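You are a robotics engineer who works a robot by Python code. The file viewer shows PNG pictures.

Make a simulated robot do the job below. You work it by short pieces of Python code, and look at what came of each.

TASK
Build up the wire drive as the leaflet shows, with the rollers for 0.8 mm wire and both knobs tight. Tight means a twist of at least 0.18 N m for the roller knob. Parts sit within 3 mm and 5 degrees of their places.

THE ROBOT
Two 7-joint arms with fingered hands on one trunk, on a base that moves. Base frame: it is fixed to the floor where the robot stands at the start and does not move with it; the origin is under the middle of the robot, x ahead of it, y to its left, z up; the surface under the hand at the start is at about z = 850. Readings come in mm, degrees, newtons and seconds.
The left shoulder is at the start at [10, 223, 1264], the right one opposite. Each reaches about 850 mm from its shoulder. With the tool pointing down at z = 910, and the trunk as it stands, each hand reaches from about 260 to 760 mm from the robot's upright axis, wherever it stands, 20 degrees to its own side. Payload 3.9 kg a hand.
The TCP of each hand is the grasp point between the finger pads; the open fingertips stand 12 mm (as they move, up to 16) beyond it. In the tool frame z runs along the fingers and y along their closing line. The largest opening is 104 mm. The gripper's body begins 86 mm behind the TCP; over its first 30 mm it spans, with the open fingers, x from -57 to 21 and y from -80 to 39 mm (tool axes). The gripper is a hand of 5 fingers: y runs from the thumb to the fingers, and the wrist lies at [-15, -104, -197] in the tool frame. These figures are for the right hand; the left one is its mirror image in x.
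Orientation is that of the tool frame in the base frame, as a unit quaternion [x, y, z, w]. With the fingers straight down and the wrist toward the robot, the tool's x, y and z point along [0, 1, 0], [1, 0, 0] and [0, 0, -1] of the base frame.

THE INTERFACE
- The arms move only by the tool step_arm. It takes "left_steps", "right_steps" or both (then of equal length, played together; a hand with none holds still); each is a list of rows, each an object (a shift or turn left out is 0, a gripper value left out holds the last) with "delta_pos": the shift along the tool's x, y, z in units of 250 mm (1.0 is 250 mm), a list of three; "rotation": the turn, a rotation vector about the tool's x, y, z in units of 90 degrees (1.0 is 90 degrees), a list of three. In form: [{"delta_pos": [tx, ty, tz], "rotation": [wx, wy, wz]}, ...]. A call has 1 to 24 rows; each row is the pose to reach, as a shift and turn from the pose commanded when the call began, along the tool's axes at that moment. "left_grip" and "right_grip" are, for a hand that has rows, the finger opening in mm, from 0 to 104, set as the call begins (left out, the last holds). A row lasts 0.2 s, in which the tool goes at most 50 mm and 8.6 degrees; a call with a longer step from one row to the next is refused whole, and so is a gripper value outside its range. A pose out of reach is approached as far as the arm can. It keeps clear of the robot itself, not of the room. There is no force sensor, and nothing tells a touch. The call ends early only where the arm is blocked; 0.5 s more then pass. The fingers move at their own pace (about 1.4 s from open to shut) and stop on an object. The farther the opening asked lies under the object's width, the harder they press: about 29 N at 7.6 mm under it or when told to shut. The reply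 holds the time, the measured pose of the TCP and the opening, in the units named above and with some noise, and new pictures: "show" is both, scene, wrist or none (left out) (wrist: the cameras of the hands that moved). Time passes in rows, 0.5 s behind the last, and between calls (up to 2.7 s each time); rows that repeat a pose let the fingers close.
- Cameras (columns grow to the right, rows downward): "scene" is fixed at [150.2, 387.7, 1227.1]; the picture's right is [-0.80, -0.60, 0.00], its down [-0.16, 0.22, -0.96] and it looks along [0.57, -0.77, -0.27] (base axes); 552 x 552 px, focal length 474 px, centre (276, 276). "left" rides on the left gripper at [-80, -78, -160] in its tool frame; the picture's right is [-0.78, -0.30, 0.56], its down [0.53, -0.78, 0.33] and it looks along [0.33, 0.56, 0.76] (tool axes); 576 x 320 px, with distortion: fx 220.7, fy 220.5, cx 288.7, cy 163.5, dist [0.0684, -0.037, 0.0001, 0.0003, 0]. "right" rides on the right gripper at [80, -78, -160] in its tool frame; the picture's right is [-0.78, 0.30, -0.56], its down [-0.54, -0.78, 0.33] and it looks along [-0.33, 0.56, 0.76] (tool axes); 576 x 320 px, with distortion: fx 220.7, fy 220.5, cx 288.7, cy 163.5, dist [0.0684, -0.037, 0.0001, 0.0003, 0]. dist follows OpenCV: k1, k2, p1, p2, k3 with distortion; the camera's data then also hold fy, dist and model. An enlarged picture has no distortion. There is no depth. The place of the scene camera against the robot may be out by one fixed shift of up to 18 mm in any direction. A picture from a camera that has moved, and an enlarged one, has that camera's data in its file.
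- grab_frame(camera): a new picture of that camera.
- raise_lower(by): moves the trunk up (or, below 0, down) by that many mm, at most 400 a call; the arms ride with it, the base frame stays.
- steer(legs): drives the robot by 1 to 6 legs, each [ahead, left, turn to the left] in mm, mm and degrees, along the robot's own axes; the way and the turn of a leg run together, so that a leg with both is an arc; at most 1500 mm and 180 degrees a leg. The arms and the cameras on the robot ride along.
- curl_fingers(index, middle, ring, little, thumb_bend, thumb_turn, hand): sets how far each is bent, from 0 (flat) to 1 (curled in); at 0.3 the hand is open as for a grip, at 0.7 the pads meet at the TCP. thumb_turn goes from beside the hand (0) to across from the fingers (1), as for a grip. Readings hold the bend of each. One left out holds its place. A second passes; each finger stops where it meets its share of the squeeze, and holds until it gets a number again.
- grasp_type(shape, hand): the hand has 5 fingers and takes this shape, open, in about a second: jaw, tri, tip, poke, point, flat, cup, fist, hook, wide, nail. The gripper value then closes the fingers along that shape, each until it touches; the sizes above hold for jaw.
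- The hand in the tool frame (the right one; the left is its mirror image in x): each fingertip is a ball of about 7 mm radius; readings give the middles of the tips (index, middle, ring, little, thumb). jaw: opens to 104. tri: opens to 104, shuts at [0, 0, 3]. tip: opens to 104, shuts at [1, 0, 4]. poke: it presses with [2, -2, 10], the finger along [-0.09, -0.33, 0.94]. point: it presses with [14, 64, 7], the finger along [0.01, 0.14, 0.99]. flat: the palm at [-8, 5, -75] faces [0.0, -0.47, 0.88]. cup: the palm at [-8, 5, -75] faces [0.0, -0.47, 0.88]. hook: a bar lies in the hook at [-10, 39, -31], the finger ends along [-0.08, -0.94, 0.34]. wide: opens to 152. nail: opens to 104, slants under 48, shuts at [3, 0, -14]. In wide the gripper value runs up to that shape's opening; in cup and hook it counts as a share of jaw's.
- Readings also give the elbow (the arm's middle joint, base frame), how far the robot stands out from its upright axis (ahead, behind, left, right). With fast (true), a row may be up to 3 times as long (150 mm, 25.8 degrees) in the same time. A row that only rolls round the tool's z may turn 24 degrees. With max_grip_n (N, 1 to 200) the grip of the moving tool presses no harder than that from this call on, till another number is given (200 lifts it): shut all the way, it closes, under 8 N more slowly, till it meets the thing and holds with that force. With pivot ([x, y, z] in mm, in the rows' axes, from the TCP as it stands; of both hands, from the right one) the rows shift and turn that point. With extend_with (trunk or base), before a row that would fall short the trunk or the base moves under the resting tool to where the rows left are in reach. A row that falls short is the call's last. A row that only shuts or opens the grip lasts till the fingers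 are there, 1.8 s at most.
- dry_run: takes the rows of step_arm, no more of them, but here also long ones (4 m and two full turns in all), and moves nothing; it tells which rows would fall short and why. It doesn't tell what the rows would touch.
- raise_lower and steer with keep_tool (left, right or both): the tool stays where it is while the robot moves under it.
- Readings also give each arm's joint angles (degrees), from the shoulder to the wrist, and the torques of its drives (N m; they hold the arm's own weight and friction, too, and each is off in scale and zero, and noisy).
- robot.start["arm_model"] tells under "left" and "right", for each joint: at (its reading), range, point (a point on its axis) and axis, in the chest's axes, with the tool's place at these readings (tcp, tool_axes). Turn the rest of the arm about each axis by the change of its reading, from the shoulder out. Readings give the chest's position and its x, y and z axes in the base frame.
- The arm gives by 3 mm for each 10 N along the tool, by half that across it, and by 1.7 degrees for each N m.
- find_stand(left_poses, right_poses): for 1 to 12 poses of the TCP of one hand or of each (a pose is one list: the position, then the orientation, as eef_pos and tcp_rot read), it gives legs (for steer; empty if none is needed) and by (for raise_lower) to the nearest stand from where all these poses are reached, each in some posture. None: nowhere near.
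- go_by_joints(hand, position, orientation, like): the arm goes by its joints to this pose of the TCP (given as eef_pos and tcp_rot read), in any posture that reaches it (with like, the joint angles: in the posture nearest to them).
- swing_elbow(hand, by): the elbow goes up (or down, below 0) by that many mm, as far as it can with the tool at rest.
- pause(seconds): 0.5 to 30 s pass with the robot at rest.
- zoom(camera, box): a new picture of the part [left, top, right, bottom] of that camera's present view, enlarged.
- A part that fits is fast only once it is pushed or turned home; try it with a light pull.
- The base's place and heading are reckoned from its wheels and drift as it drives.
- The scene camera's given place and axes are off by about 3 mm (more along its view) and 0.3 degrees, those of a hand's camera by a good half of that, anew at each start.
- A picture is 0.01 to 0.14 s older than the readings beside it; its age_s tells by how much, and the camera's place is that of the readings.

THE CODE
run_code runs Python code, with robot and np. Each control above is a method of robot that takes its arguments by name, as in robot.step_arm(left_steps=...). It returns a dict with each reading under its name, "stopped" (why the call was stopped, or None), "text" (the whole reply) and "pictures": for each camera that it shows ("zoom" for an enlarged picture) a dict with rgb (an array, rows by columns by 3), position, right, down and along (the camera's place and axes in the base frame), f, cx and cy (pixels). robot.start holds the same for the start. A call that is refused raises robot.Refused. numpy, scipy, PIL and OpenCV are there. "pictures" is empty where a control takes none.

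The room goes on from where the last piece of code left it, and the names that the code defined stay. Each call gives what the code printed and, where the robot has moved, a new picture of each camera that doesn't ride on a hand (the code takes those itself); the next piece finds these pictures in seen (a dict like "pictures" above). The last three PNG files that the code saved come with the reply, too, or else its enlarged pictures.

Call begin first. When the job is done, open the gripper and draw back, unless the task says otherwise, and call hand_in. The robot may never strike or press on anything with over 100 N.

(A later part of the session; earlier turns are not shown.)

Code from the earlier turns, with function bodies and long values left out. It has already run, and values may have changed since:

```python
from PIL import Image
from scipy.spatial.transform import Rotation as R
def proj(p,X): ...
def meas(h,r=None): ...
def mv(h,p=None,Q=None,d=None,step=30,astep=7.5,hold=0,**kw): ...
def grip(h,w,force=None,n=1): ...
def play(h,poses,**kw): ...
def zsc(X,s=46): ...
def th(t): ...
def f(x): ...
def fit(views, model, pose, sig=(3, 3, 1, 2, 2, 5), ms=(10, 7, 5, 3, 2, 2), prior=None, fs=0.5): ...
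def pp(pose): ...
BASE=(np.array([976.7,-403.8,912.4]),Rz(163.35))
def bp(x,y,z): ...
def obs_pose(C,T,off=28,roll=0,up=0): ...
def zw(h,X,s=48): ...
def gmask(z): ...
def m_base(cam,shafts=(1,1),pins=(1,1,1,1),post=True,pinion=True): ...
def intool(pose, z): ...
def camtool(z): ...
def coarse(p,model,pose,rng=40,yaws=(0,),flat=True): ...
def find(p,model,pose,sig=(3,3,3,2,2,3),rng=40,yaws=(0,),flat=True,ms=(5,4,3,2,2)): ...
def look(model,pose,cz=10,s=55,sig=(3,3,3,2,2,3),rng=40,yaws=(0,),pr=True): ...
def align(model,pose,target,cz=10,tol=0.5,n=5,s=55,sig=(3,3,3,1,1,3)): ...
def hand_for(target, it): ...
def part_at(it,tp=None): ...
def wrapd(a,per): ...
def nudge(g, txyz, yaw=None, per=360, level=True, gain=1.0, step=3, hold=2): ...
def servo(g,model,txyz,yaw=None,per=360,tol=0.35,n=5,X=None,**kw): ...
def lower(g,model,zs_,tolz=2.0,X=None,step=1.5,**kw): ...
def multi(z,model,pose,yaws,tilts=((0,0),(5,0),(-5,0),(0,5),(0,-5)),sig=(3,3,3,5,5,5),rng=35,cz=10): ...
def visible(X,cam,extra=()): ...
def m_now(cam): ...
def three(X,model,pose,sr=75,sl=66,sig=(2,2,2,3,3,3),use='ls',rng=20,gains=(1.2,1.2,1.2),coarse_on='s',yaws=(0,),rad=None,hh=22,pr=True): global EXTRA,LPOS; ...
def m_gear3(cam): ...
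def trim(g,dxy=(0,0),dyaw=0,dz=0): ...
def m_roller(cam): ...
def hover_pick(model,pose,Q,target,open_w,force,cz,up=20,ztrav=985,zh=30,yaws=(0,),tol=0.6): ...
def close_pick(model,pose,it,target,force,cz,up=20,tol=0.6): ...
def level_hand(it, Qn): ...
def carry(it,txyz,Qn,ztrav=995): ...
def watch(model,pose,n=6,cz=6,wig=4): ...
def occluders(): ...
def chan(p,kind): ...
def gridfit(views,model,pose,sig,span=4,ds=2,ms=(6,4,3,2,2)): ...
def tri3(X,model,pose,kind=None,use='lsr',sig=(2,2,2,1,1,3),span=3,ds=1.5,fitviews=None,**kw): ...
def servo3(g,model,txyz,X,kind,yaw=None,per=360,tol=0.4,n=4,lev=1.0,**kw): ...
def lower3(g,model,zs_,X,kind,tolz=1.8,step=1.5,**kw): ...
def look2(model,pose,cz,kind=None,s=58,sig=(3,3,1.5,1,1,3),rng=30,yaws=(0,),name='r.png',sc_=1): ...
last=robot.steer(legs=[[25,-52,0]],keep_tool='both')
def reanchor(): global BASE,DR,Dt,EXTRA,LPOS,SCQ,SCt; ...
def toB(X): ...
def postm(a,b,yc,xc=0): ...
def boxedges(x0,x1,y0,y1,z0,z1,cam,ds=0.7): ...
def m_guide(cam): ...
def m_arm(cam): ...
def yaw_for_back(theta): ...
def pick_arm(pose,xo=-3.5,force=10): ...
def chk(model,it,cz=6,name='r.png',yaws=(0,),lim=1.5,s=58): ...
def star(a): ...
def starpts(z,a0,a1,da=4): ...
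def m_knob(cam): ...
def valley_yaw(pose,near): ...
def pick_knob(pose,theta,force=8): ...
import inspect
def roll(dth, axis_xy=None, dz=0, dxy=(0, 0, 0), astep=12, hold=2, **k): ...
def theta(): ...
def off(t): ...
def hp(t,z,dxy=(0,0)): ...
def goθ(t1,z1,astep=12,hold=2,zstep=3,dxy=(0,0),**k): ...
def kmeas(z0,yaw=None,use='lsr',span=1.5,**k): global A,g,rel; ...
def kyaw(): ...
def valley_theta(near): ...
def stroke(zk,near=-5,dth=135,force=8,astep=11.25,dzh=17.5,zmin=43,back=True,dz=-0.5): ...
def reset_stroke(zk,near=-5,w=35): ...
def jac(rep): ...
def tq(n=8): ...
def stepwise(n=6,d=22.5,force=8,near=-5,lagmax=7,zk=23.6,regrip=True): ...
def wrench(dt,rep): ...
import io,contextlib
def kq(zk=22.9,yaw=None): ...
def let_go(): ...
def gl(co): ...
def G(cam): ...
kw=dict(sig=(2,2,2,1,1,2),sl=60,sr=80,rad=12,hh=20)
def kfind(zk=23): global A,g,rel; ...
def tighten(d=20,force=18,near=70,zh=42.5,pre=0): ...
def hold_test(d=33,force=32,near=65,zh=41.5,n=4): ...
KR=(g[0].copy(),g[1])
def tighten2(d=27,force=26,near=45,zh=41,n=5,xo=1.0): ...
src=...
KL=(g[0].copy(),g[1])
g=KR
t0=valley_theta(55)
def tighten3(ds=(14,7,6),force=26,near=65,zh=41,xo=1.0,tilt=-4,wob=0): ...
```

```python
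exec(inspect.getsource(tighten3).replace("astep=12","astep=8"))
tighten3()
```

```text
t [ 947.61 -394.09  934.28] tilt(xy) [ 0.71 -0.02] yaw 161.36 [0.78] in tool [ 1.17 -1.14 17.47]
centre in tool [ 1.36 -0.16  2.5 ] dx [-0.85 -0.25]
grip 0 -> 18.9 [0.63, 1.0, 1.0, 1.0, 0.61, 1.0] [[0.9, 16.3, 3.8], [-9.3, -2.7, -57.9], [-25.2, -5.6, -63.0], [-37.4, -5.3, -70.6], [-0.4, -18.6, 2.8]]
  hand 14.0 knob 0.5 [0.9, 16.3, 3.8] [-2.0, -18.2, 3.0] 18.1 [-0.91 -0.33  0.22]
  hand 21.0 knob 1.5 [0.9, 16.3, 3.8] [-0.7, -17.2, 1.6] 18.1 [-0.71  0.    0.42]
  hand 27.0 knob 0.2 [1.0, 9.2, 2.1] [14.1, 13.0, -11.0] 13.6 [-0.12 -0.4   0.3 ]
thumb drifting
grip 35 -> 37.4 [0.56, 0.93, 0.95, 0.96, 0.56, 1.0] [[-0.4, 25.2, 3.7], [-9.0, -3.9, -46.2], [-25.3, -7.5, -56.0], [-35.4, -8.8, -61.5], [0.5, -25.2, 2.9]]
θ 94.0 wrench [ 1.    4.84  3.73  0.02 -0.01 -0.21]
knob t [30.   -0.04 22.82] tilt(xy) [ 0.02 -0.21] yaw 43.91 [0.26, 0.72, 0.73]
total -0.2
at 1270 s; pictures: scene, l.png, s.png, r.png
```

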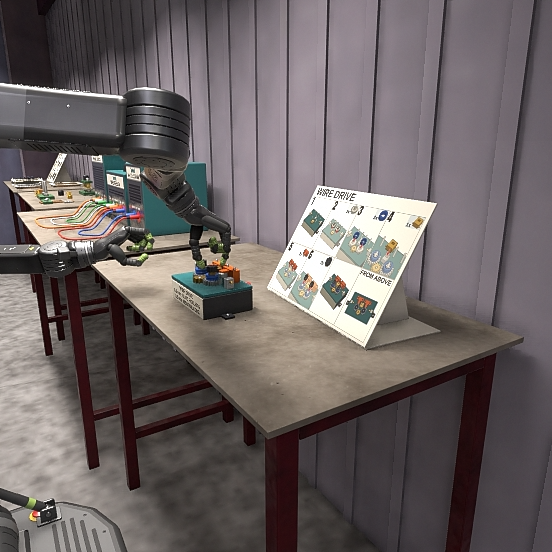

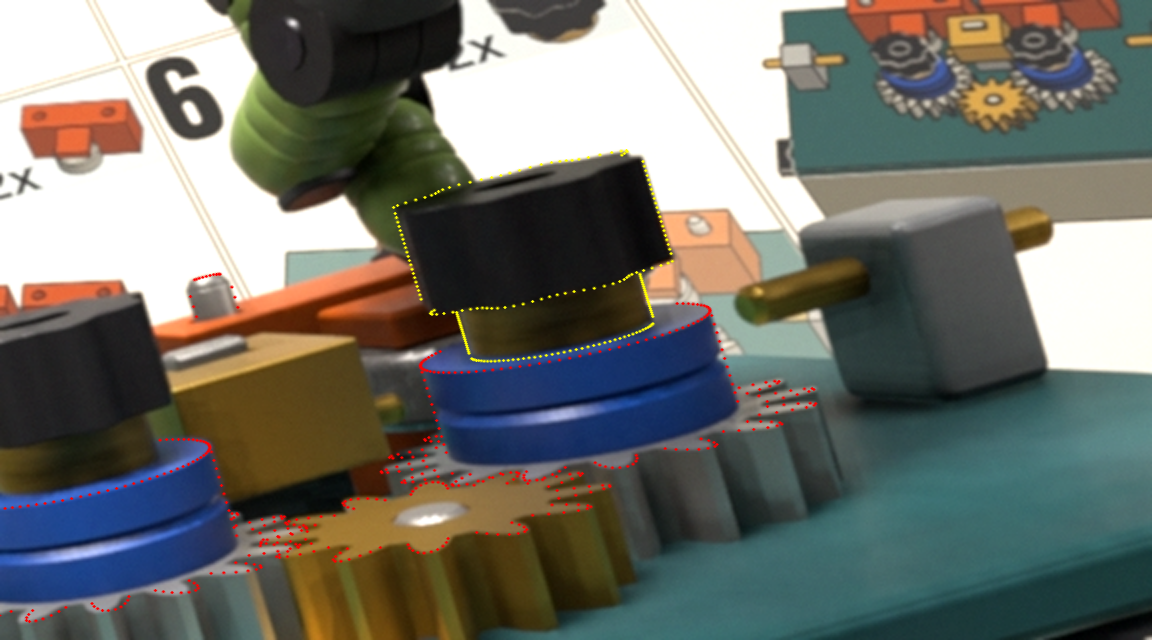

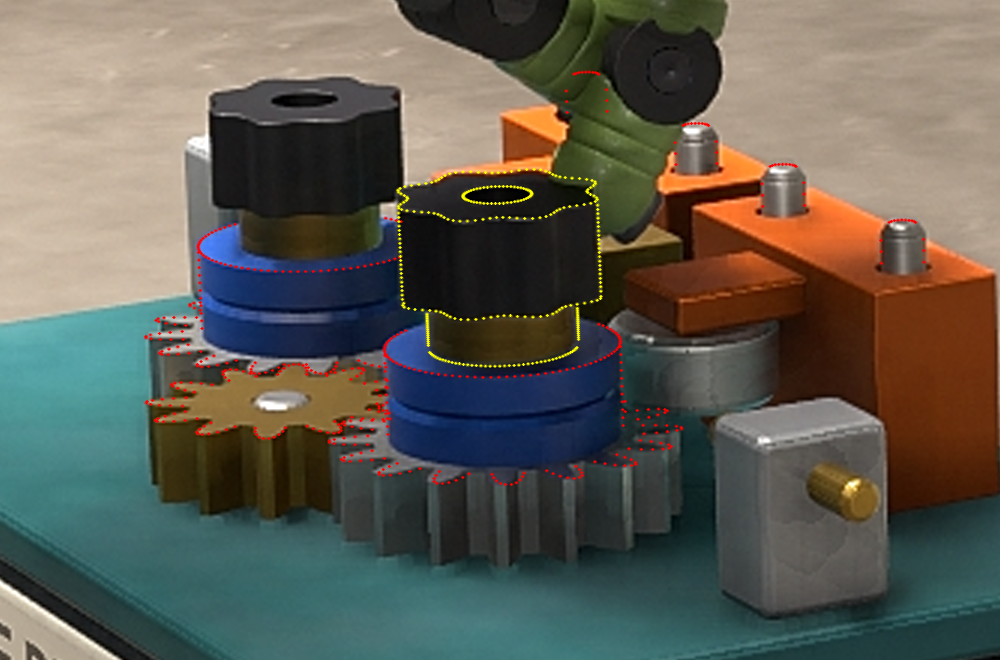

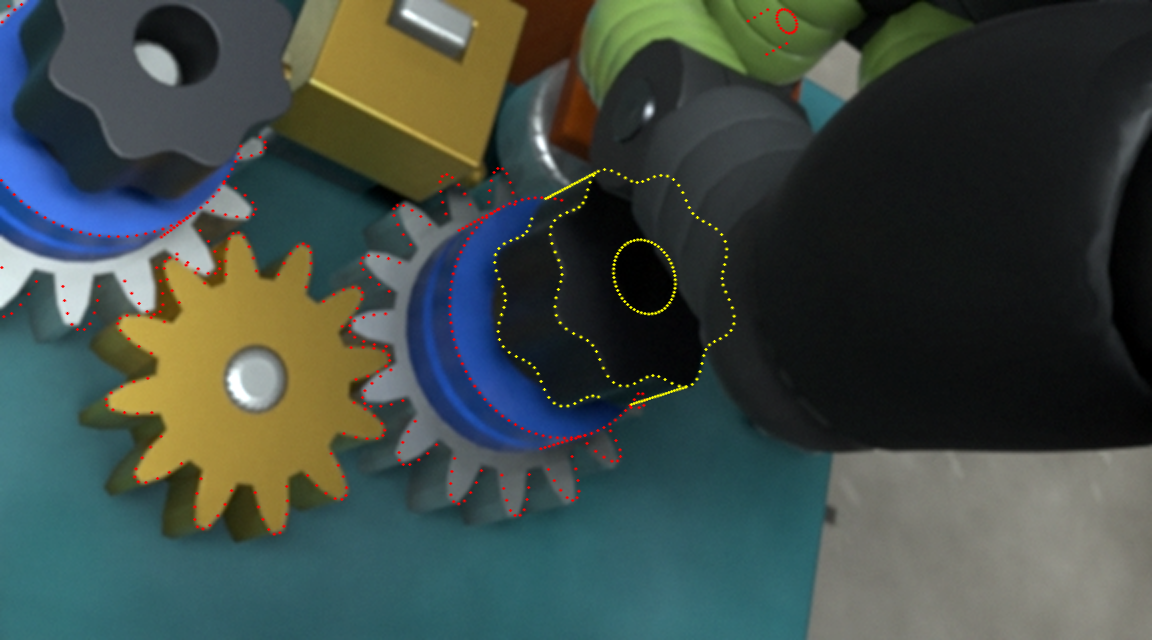

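```python
goθ(67,41,astep=8,zstep=2,hold=2)
_,_,A=three(bp(30,0,28),None,(bp(30,0,22.8),BASE[1]),pr=False,use='ls',**kw)
P,Q=meas('right'); print(toB(P),last['right_fingertips'])
def marks(v,sc,pts):
    im=Image.fromarray(np.asarray(v['rgb'])).resize((v['rgb'].shape[1]*sc,v['rgb'].shape[0]*sc),Image.BICUBIC)
    from PIL import ImageDraw
    d=ImageDraw.Draw(im)
    for lab,X in pts:
        u,w=proj(v,X)*sc; d.line([u-10,w,u+10,w],fill=(255,255,0)); d.text((u+12,w-5),lab,fill=(255,255,0))
    return np.array(im)
pts=[]
for yy in (28,-28):
    b=toB(P+Q.apply([0,yy,0]))
    pts+=[(str(zz),bp(b[0],b[1],zz)) for zz in (26,28,30,32,34)]
Image.fromarray(marks(A['l'],2,pts)).save('l.png')
im=marks(A['s'],3,pts); u,v=(proj(A['s'],bp(30,0,28))*3).astype(int); Image.fromarray(im[max(0,v-330):v+330,max(0,u-500):u+500]).save('s.png')
```

```text
[30.12  2.7  40.8 ] [[-0.4, 25.2, 3.7], [-9.0, -3.9, -46.2], [-25.3, -7.5, -56.0], [-35.4, -8.8, -61.5], [0.5, -25.2, 2.9]]
at 1272 s; pictures: scene, l.png, s.png
```

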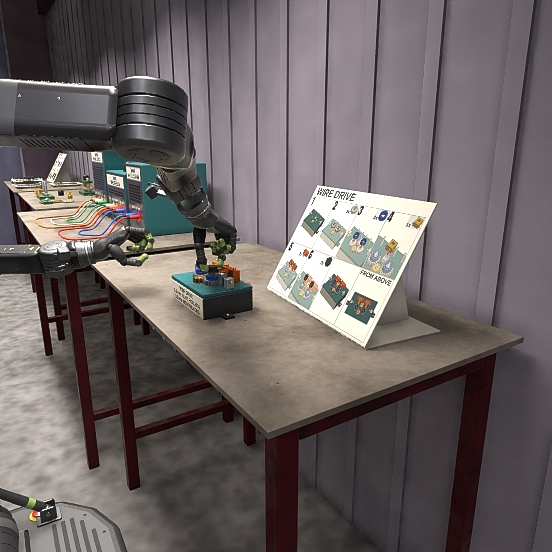

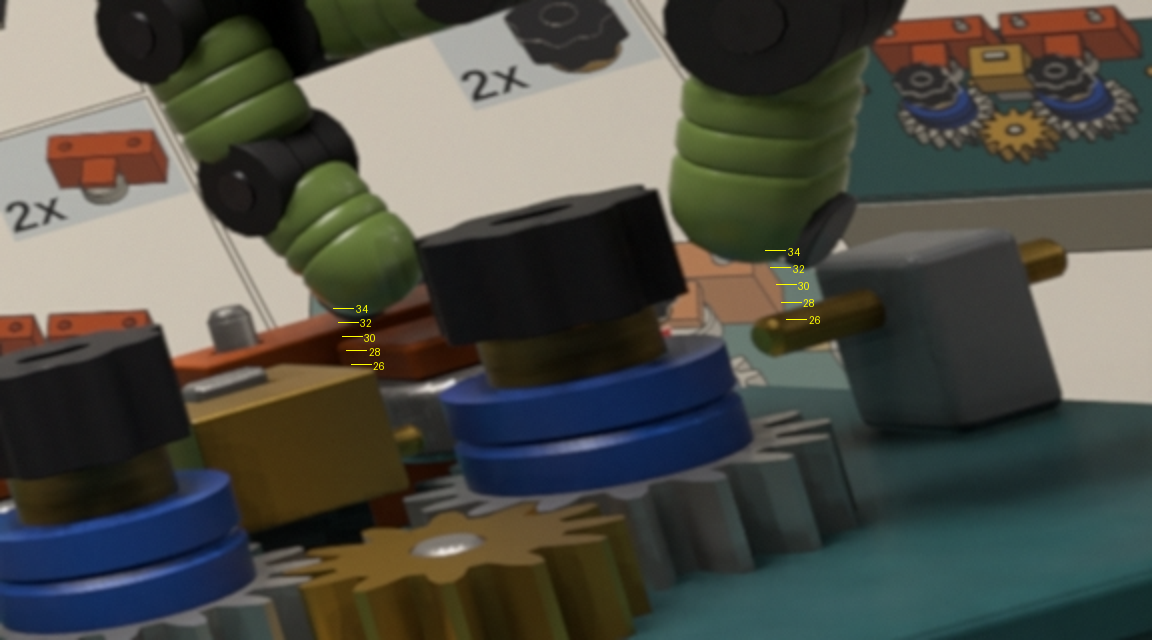

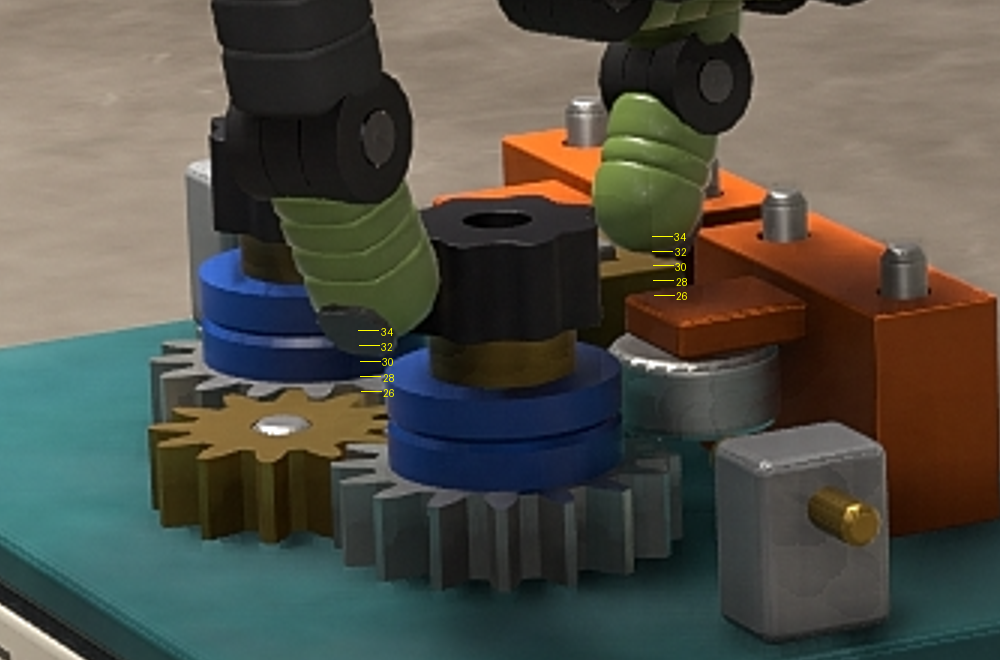

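```python
tighten3(ds=(14,7,5),force=26,near=65,zh=38,xo=1.0,tilt=0,wob=1.5)
```

```text
t [ 946.95 -395.28  935.1 ] tilt(xy) [ 0.5  -0.19] yaw -152.62 [0.79] in tool [ 0.87 -0.8  14.8 ]
centre in tool [ 0.99 -0.74 -0.19] dx [-0.45 -0.53]
grip 0 -> 20.3 [0.63, 1.0, 1.0, 1.0, 0.61, 1.0] [[-0.4, 15.9, 3.4], [-8.2, -3.6, -57.2], [-24.9, -6.3, -63.9], [-36.2, -6.9, -69.5], [1.3, -18.0, 3.1]]
  hand 14.0 knob 0.0 [1.0, 16.2, 3.8] [-1.8, -16.8, 2.0] 19.2 [-0.45  0.3   0.28]
  hand 21.0 knob 1.9 [0.0, 16.0, 3.5] [0.1, -17.2, 1.5] 18.3 [-0.31 -0.31  0.41]
  hand 26.0 knob 10.6 [1.3, 15.9, 4.7] [1.7, -17.0, 2.3] 19.1 [-0.68 -0.12  0.4 ]
grip 35 -> 36.5 [0.56, 0.93, 0.95, 0.97, 0.56, 1.0] [[0.4, 24.7, 4.1], [-9.5, -3.7, -48.1], [-24.8, -8.0, -55.3], [-37.7, -7.7, -62.0], [-0.9, -25.5, 3.8]]
θ 92.8 wrench [ 0.81 -0.75  0.65 -0.01  0.05 -0.25]
knob t [30.04  0.04 22.78] tilt(xy) [-0.14 -0.25] yaw 33.78 [0.19, 0.77, 0.77]
total 10.1
at 1293 s; pictures: scene, l.png, s.png, r.png
```

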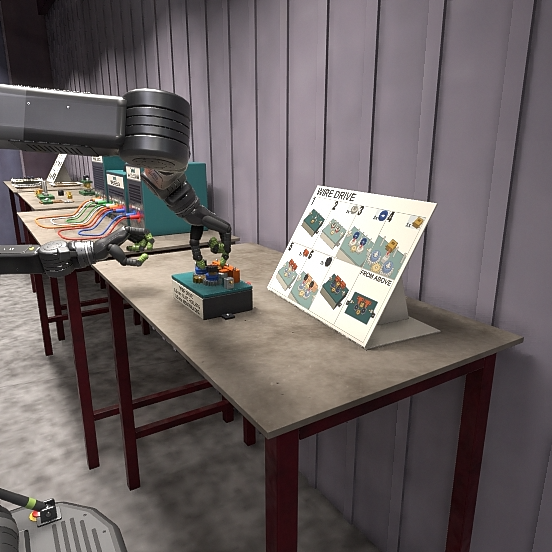

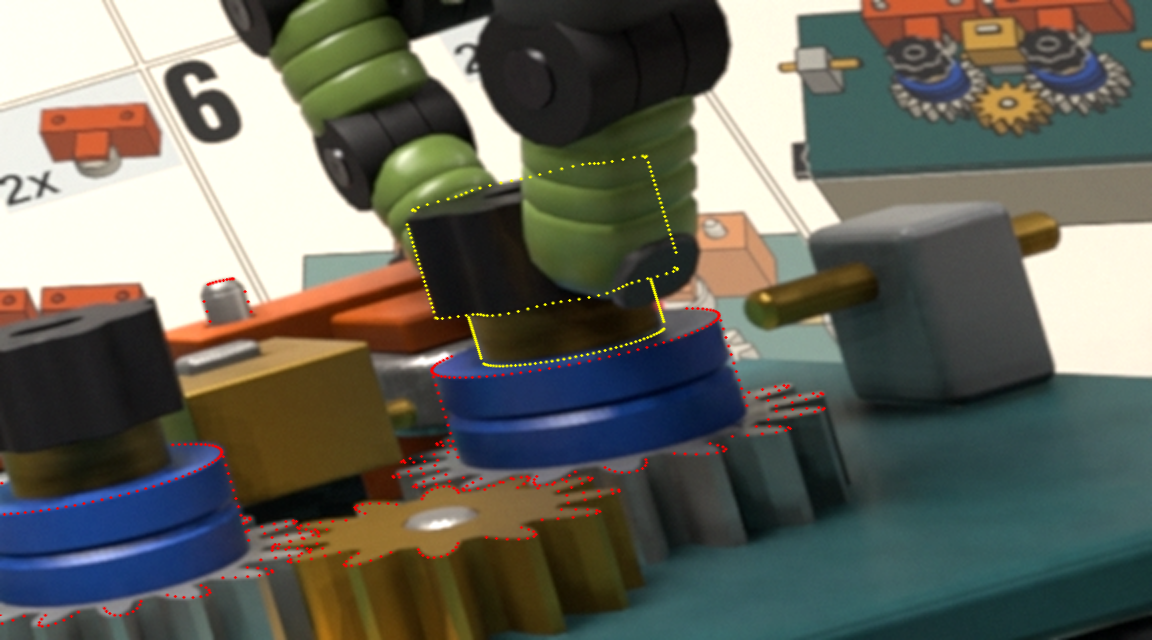

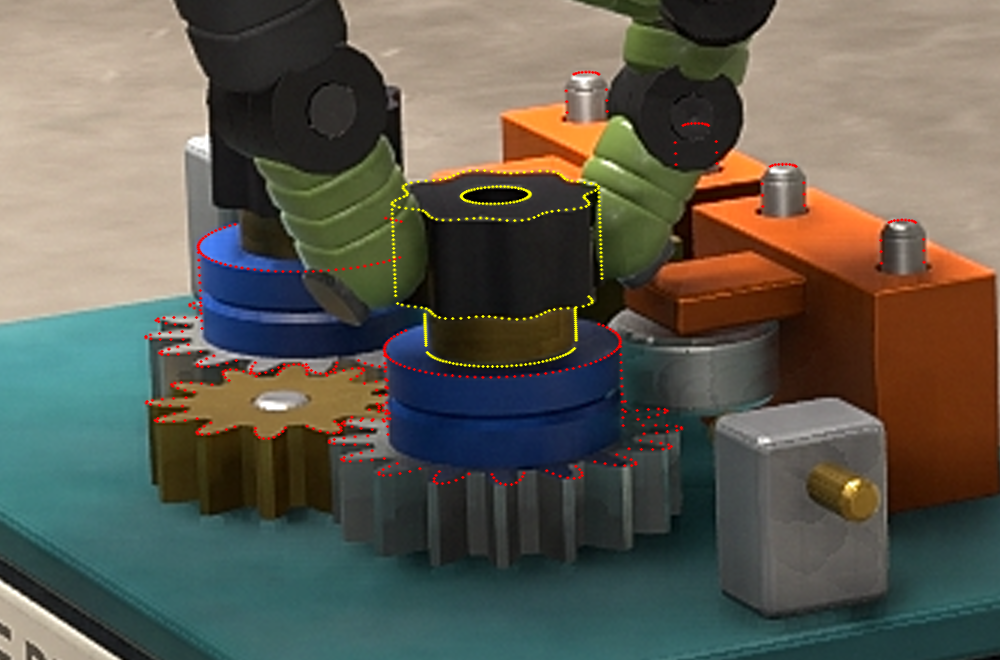

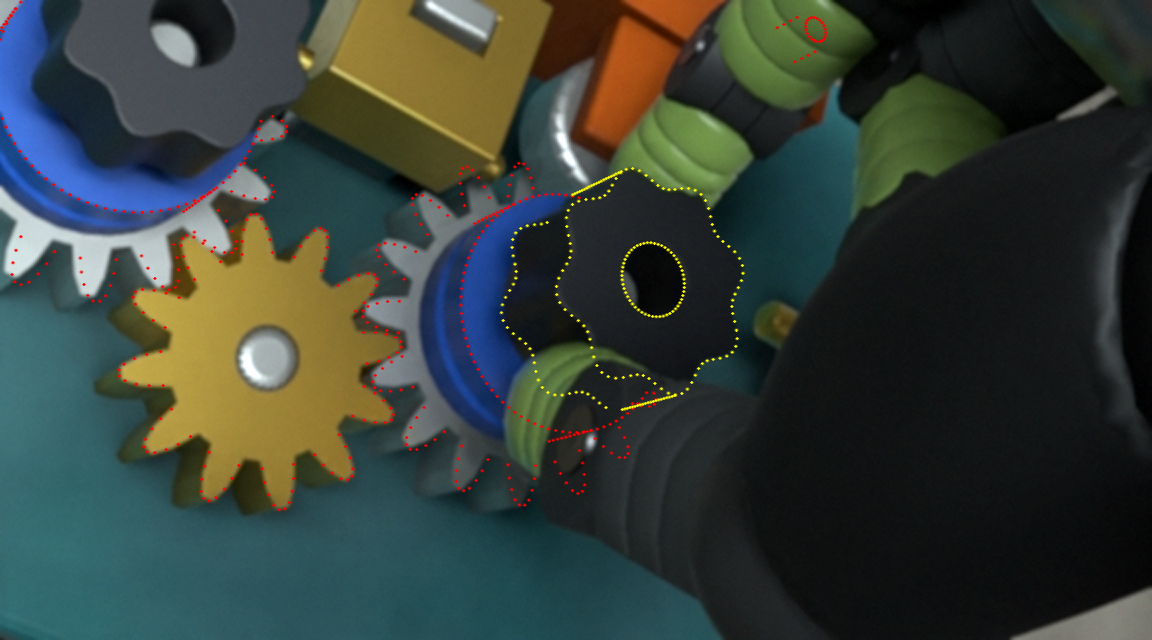

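```python
tighten3(ds=(16,7,6,5),force=26,near=65,zh=38,xo=1.0,tilt=0,wob=1.5)
```

```text
t [ 946.18 -394.84  935.57] tilt(xy) [ 0.63 -0.08] yaw -162.69 [0.83] in tool [ 0.25 -1.2  15.43]
centre in tool [ 0.42 -1.13  0.43] dx [-0.09 -0.61]
grip 0 -> 19.6 [0.63, 1.0, 1.0, 1.0, 0.62, 1.0] [[0.9, 15.6, 3.1], [-8.5, -3.8, -58.2], [-24.8, -5.5, -64.0], [-36.4, -7.6, -68.5], [0.7, -17.8, 2.3]]
  hand 16.0 knob -0.2 [0.9, 15.8, 3.7] [-2.2, -17.6, 2.7] 19.0 [-0.44 -0.24  0.27]
  hand 23.0 knob 0.3 [1.9, 15.8, 4.0] [0.2, -16.5, 2.1] 19.0 [-0.41 -0.3   0.38]
  hand 29.0 knob 0.7 [1.6, 15.7, 4.4] [1.1, -17.2, 2.2] 18.0 [-0.42 -0.72  0.44]
  hand 34.0 knob -1.1 [1.4, 8.7, 2.3] [12.4, 13.3, -11.4] 14.2 [ 0.32 -0.88  0.26]
thumb drifting
grip 35 -> 36.5 [0.56, 0.93, 0.95, 0.96, 0.56, 1.0] [[0.2, 24.9, 4.0], [-9.6, -4.0, -46.9], [-25.2, -6.3, -55.0], [-35.8, -8.5, -61.8], [-0.5, -25.0, 3.3]]
θ 110.9 wrench [ 1.43  6.86  4.   -0.02  0.02 -0.28]
knob t [30.05 -0.04 22.78] tilt(xy) [-0.25  0.05] yaw 34.76 [0.24, 0.74, 0.66]
total -1.0
at 1321 s; pictures: scene, l.png, s.png, r.png
```

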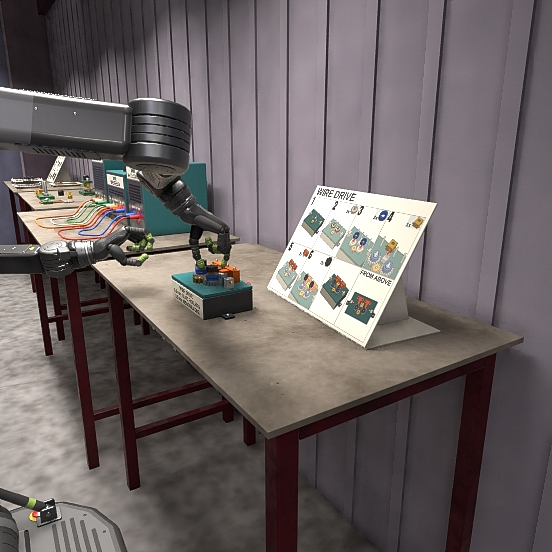

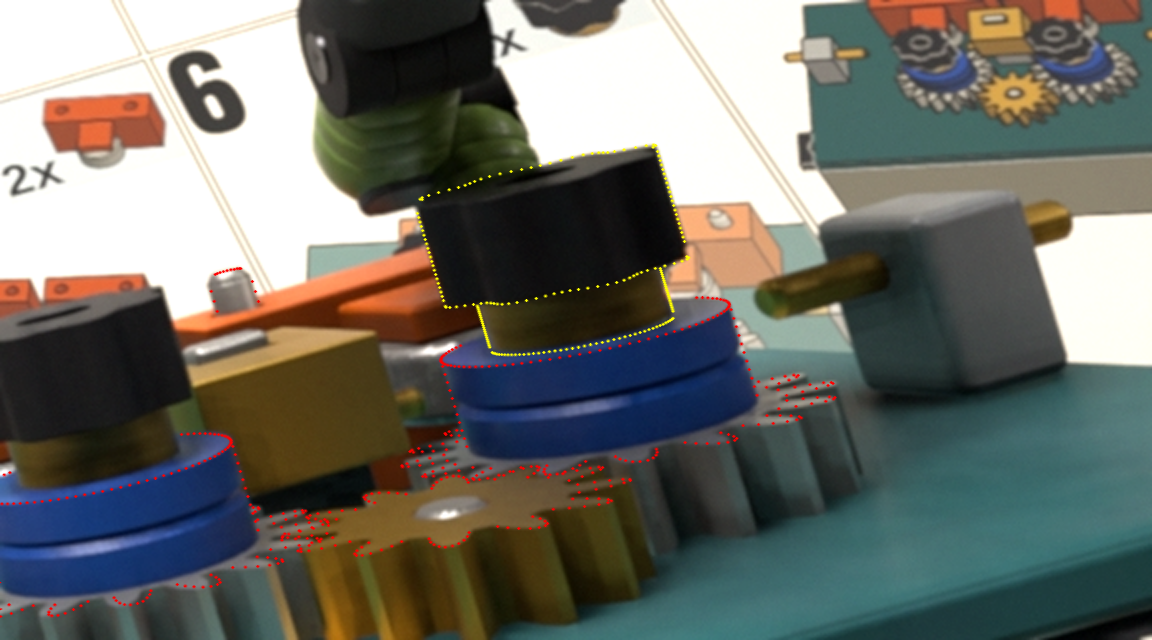

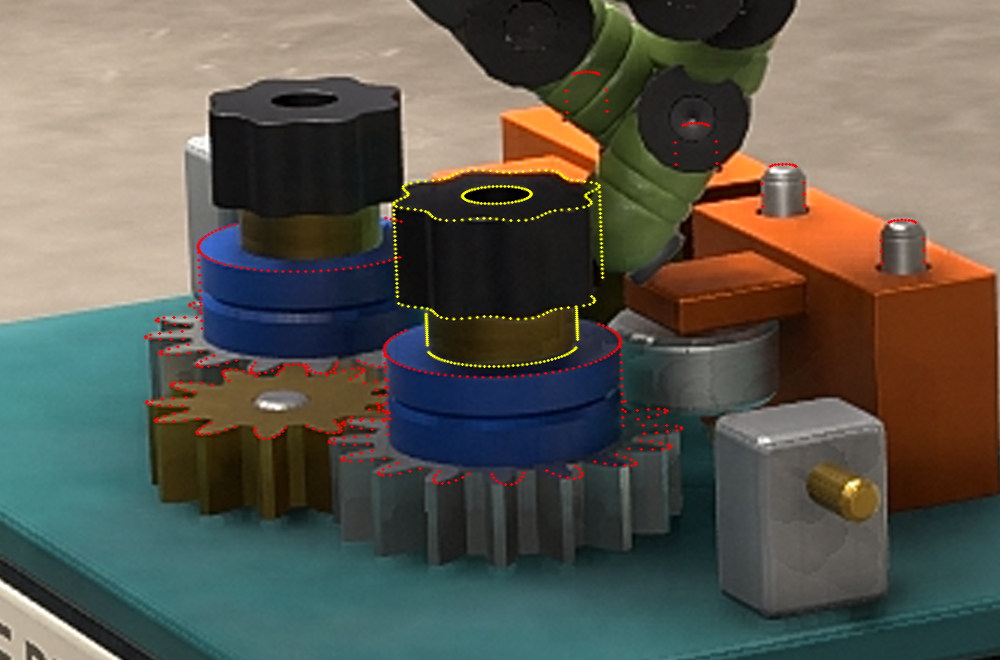

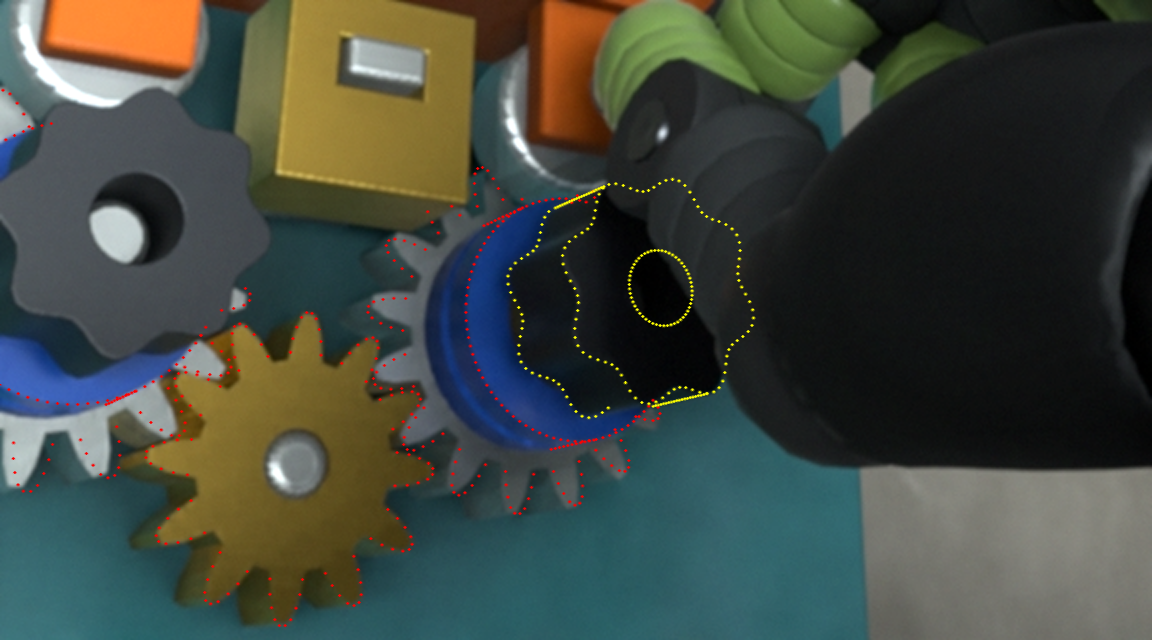

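```python
KR=(g[0].copy(),g[1])
goθ(theta(),85,zstep=6,hold=1)
mv('right',bp(20,-15,105),th(110),step=10,hold=2)
X=bp(0,10,22)
_,_,A=three(X,None,(bp(0,0,200),BASE[1]),use='lsr',sl=95,sr=110)
print()
vs=list(A.values())
for nm,K in (('left knob',KL),('right knob',KR)):
    gg,inf=fit(vs,m_knob,K,sig=(1,1,1,1,1,4),ms=(5,4,3,2,2)); print(nm,pp((toB(gg[0]),BASE[1].inv()*gg[1])),inf['inl'],'was',pp((toB(K[0]),BASE[1].inv()*K[1])))
Image.fromarray(np.asarray(A['r']['rgb'])).resize((1152,640),Image.BICUBIC).save('r.png')
Image.fromarray(np.asarray(A['l']['rgb'])).resize((1152,640),Image.BICUBIC).save('l.png')
Image.fromarray(np.asarray(zsc(X,46)['rgb'])).resize((1104,1104),Image.BICUBIC).save('s.png')
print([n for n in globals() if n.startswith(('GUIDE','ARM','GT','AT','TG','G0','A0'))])
```

```text
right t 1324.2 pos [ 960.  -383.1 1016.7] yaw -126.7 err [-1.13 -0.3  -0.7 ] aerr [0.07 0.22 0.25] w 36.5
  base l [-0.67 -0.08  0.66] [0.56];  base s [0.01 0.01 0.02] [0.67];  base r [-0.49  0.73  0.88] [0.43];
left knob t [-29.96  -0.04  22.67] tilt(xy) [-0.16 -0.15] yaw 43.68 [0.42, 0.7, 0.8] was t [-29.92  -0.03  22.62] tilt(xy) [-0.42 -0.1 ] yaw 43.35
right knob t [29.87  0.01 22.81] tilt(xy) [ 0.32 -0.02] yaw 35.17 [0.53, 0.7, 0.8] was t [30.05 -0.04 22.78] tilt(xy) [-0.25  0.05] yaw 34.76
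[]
at 1324 s; pictures: scene, r.png, l.png, s.png
```

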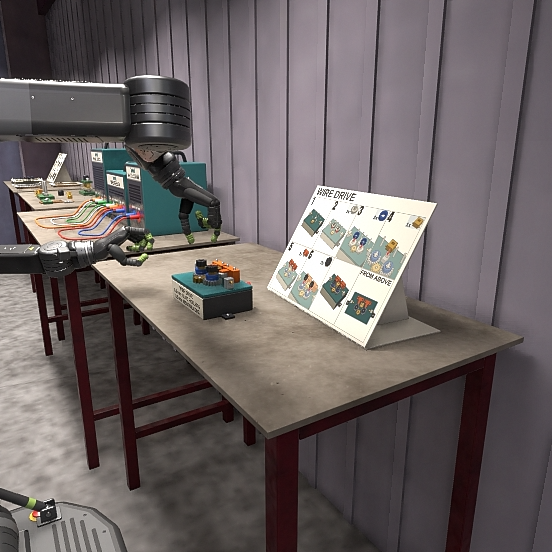

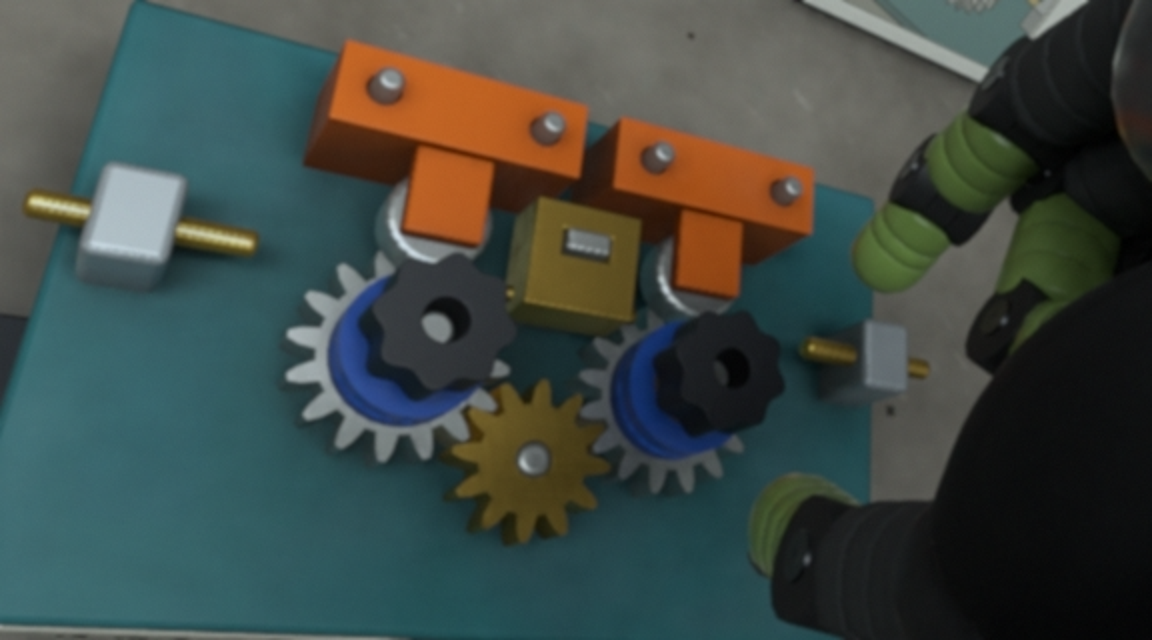

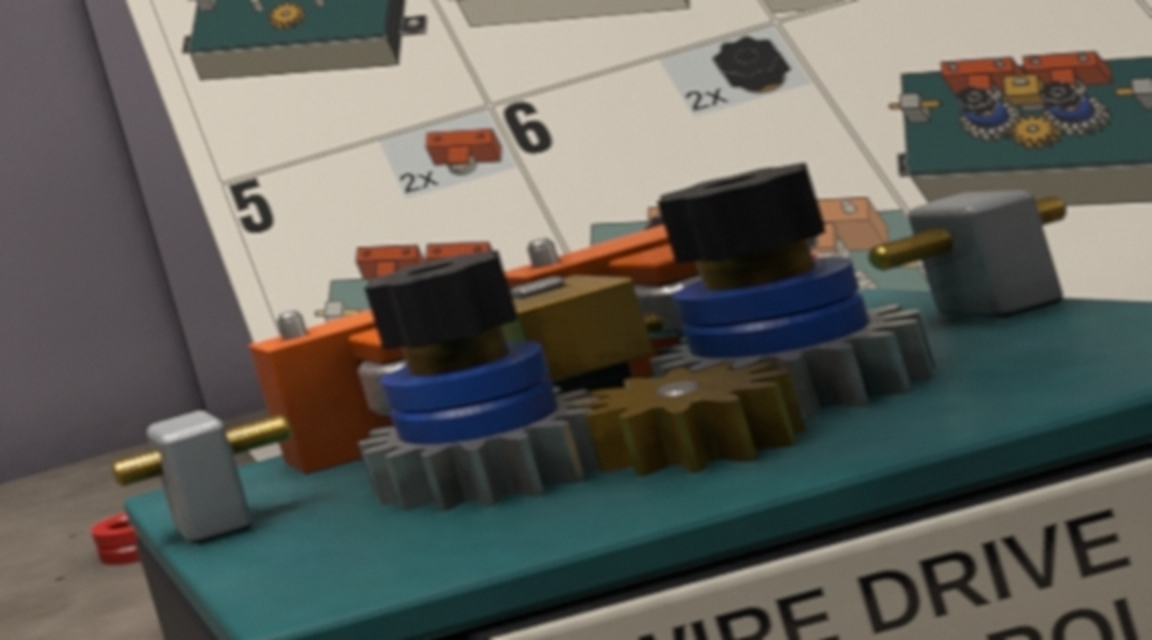

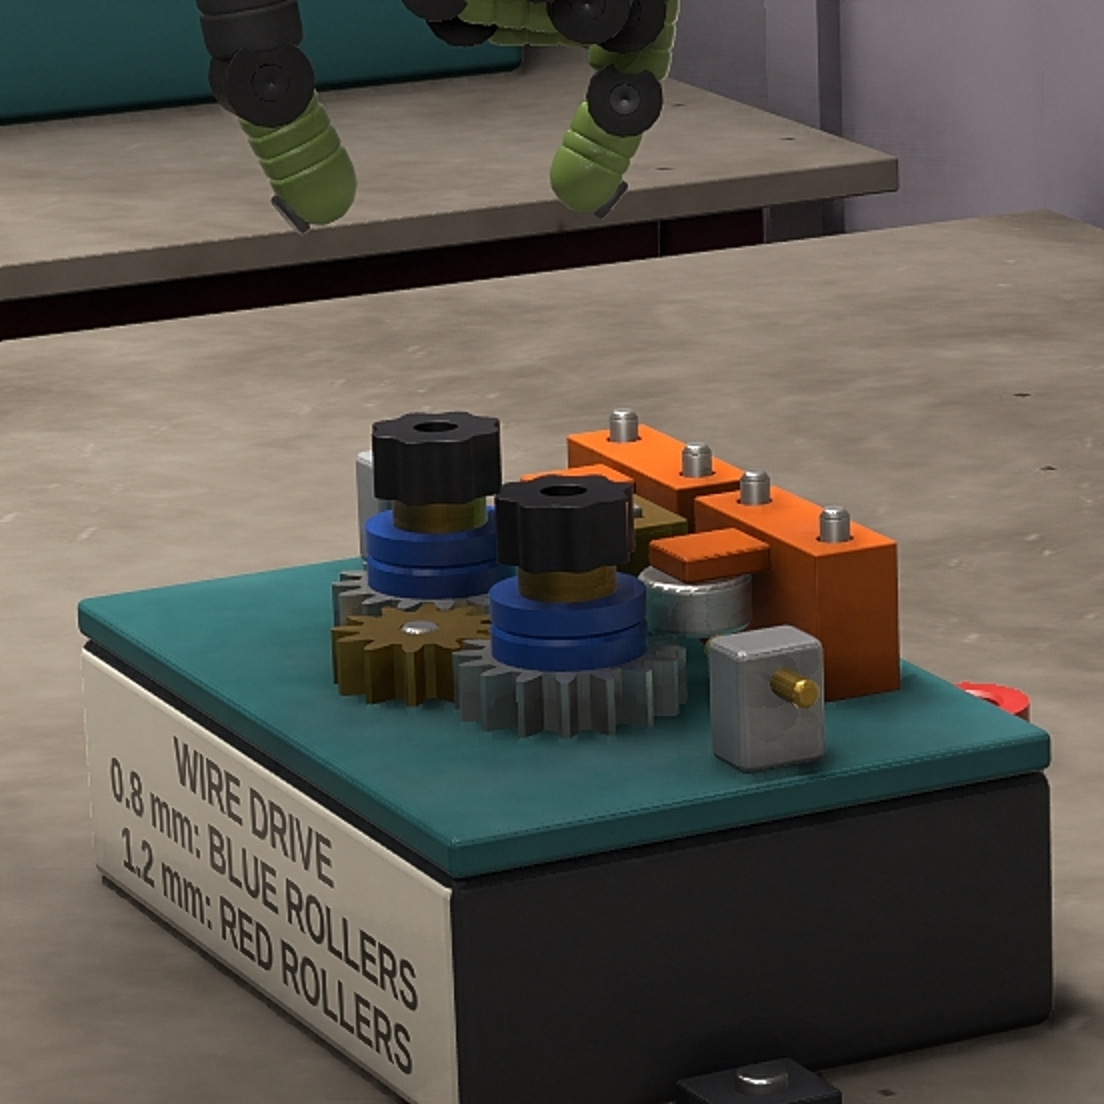

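```python
SX=30; kw['sl']=60; g=KR; rel=(toB(g[0]),BASE[1].inv()*g[1])
t0=valley_theta(35); print(t0)
mv('right',hp(t0,75)[0],th(t0),step=10,hold=1); goθ(t0,54,zstep=4,astep=8)
print(kfind(22.8))
tighten3(ds=(16,6,5),force=29,near=35,zh=38,xo=1.0,tilt=0,wob=2)
```

```text
30.94481783510585
right t 1327.1 pos [ 946.3 -395.7  986.7] yaw -47.7 err [-1.03 -0.16 -0.7 ] aerr [0.02 0.25 0.23] w 36.5
knob t [29.95 -0.09 22.8 ] tilt(xy) [0.22 0.08] yaw 34.87 [0.52, 0.43, 0.68]
34.8696263866027
   t [ 946.78 -395.01  934.6 ] tilt(xy) [0.53 0.18] yaw -163.07 [0.81] in tool [ 1.39  0.   14.98]
centre in tool [ 1.48  0.01 -0.02] dx [-0.68 -0.72]
grip 0 -> 15.7 [0.62, 1.0, 1.0, 1.0, 0.62, 1.0] [[0.3, 16.3, 3.9], [-7.9, -3.1, -58.4], [-24.7, -6.0, -64.4], [-36.8, -6.9, -68.9], [-1.4, -17.1, 3.4]]
  hand 16.0 knob 1.2 [0.9, 16.1, 3.4] [-0.9, -16.1, 2.3] 15.4 [0.47 0.72 0.41]
  hand 22.0 knob 1.7 [0.1, 16.2, 3.9] [6.4, -16.3, 1.5] 15.8 [0.77 1.23 0.64]
  hand 27.0 knob 1.7 [0.1, 16.2, 3.9] [1.9, -16.9, 2.9] 15.8 [0.03 0.89 0.43]
grip 35 -> 34.7 [0.56, 0.93, 0.95, 0.96, 0.56, 1.0] [[-0.2, 24.0, 4.9], [-8.9, -3.4, -48.3], [-25.2, -6.5, -55.6], [-36.2, -7.7, -62.0], [-0.1, -25.8, 3.6]]
θ 57.8 wrench [ 3.54 -0.46 -1.07 -0.01  0.04 -0.18]
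knob t [30.17 -0.26 22.8 ] tilt(xy) [-0.24  0.26] yaw 32.94 [0.38, 0.45, 0.67]
total 1.9
at 1351 s; pictures: scene, l.png, s.png, r.png
```

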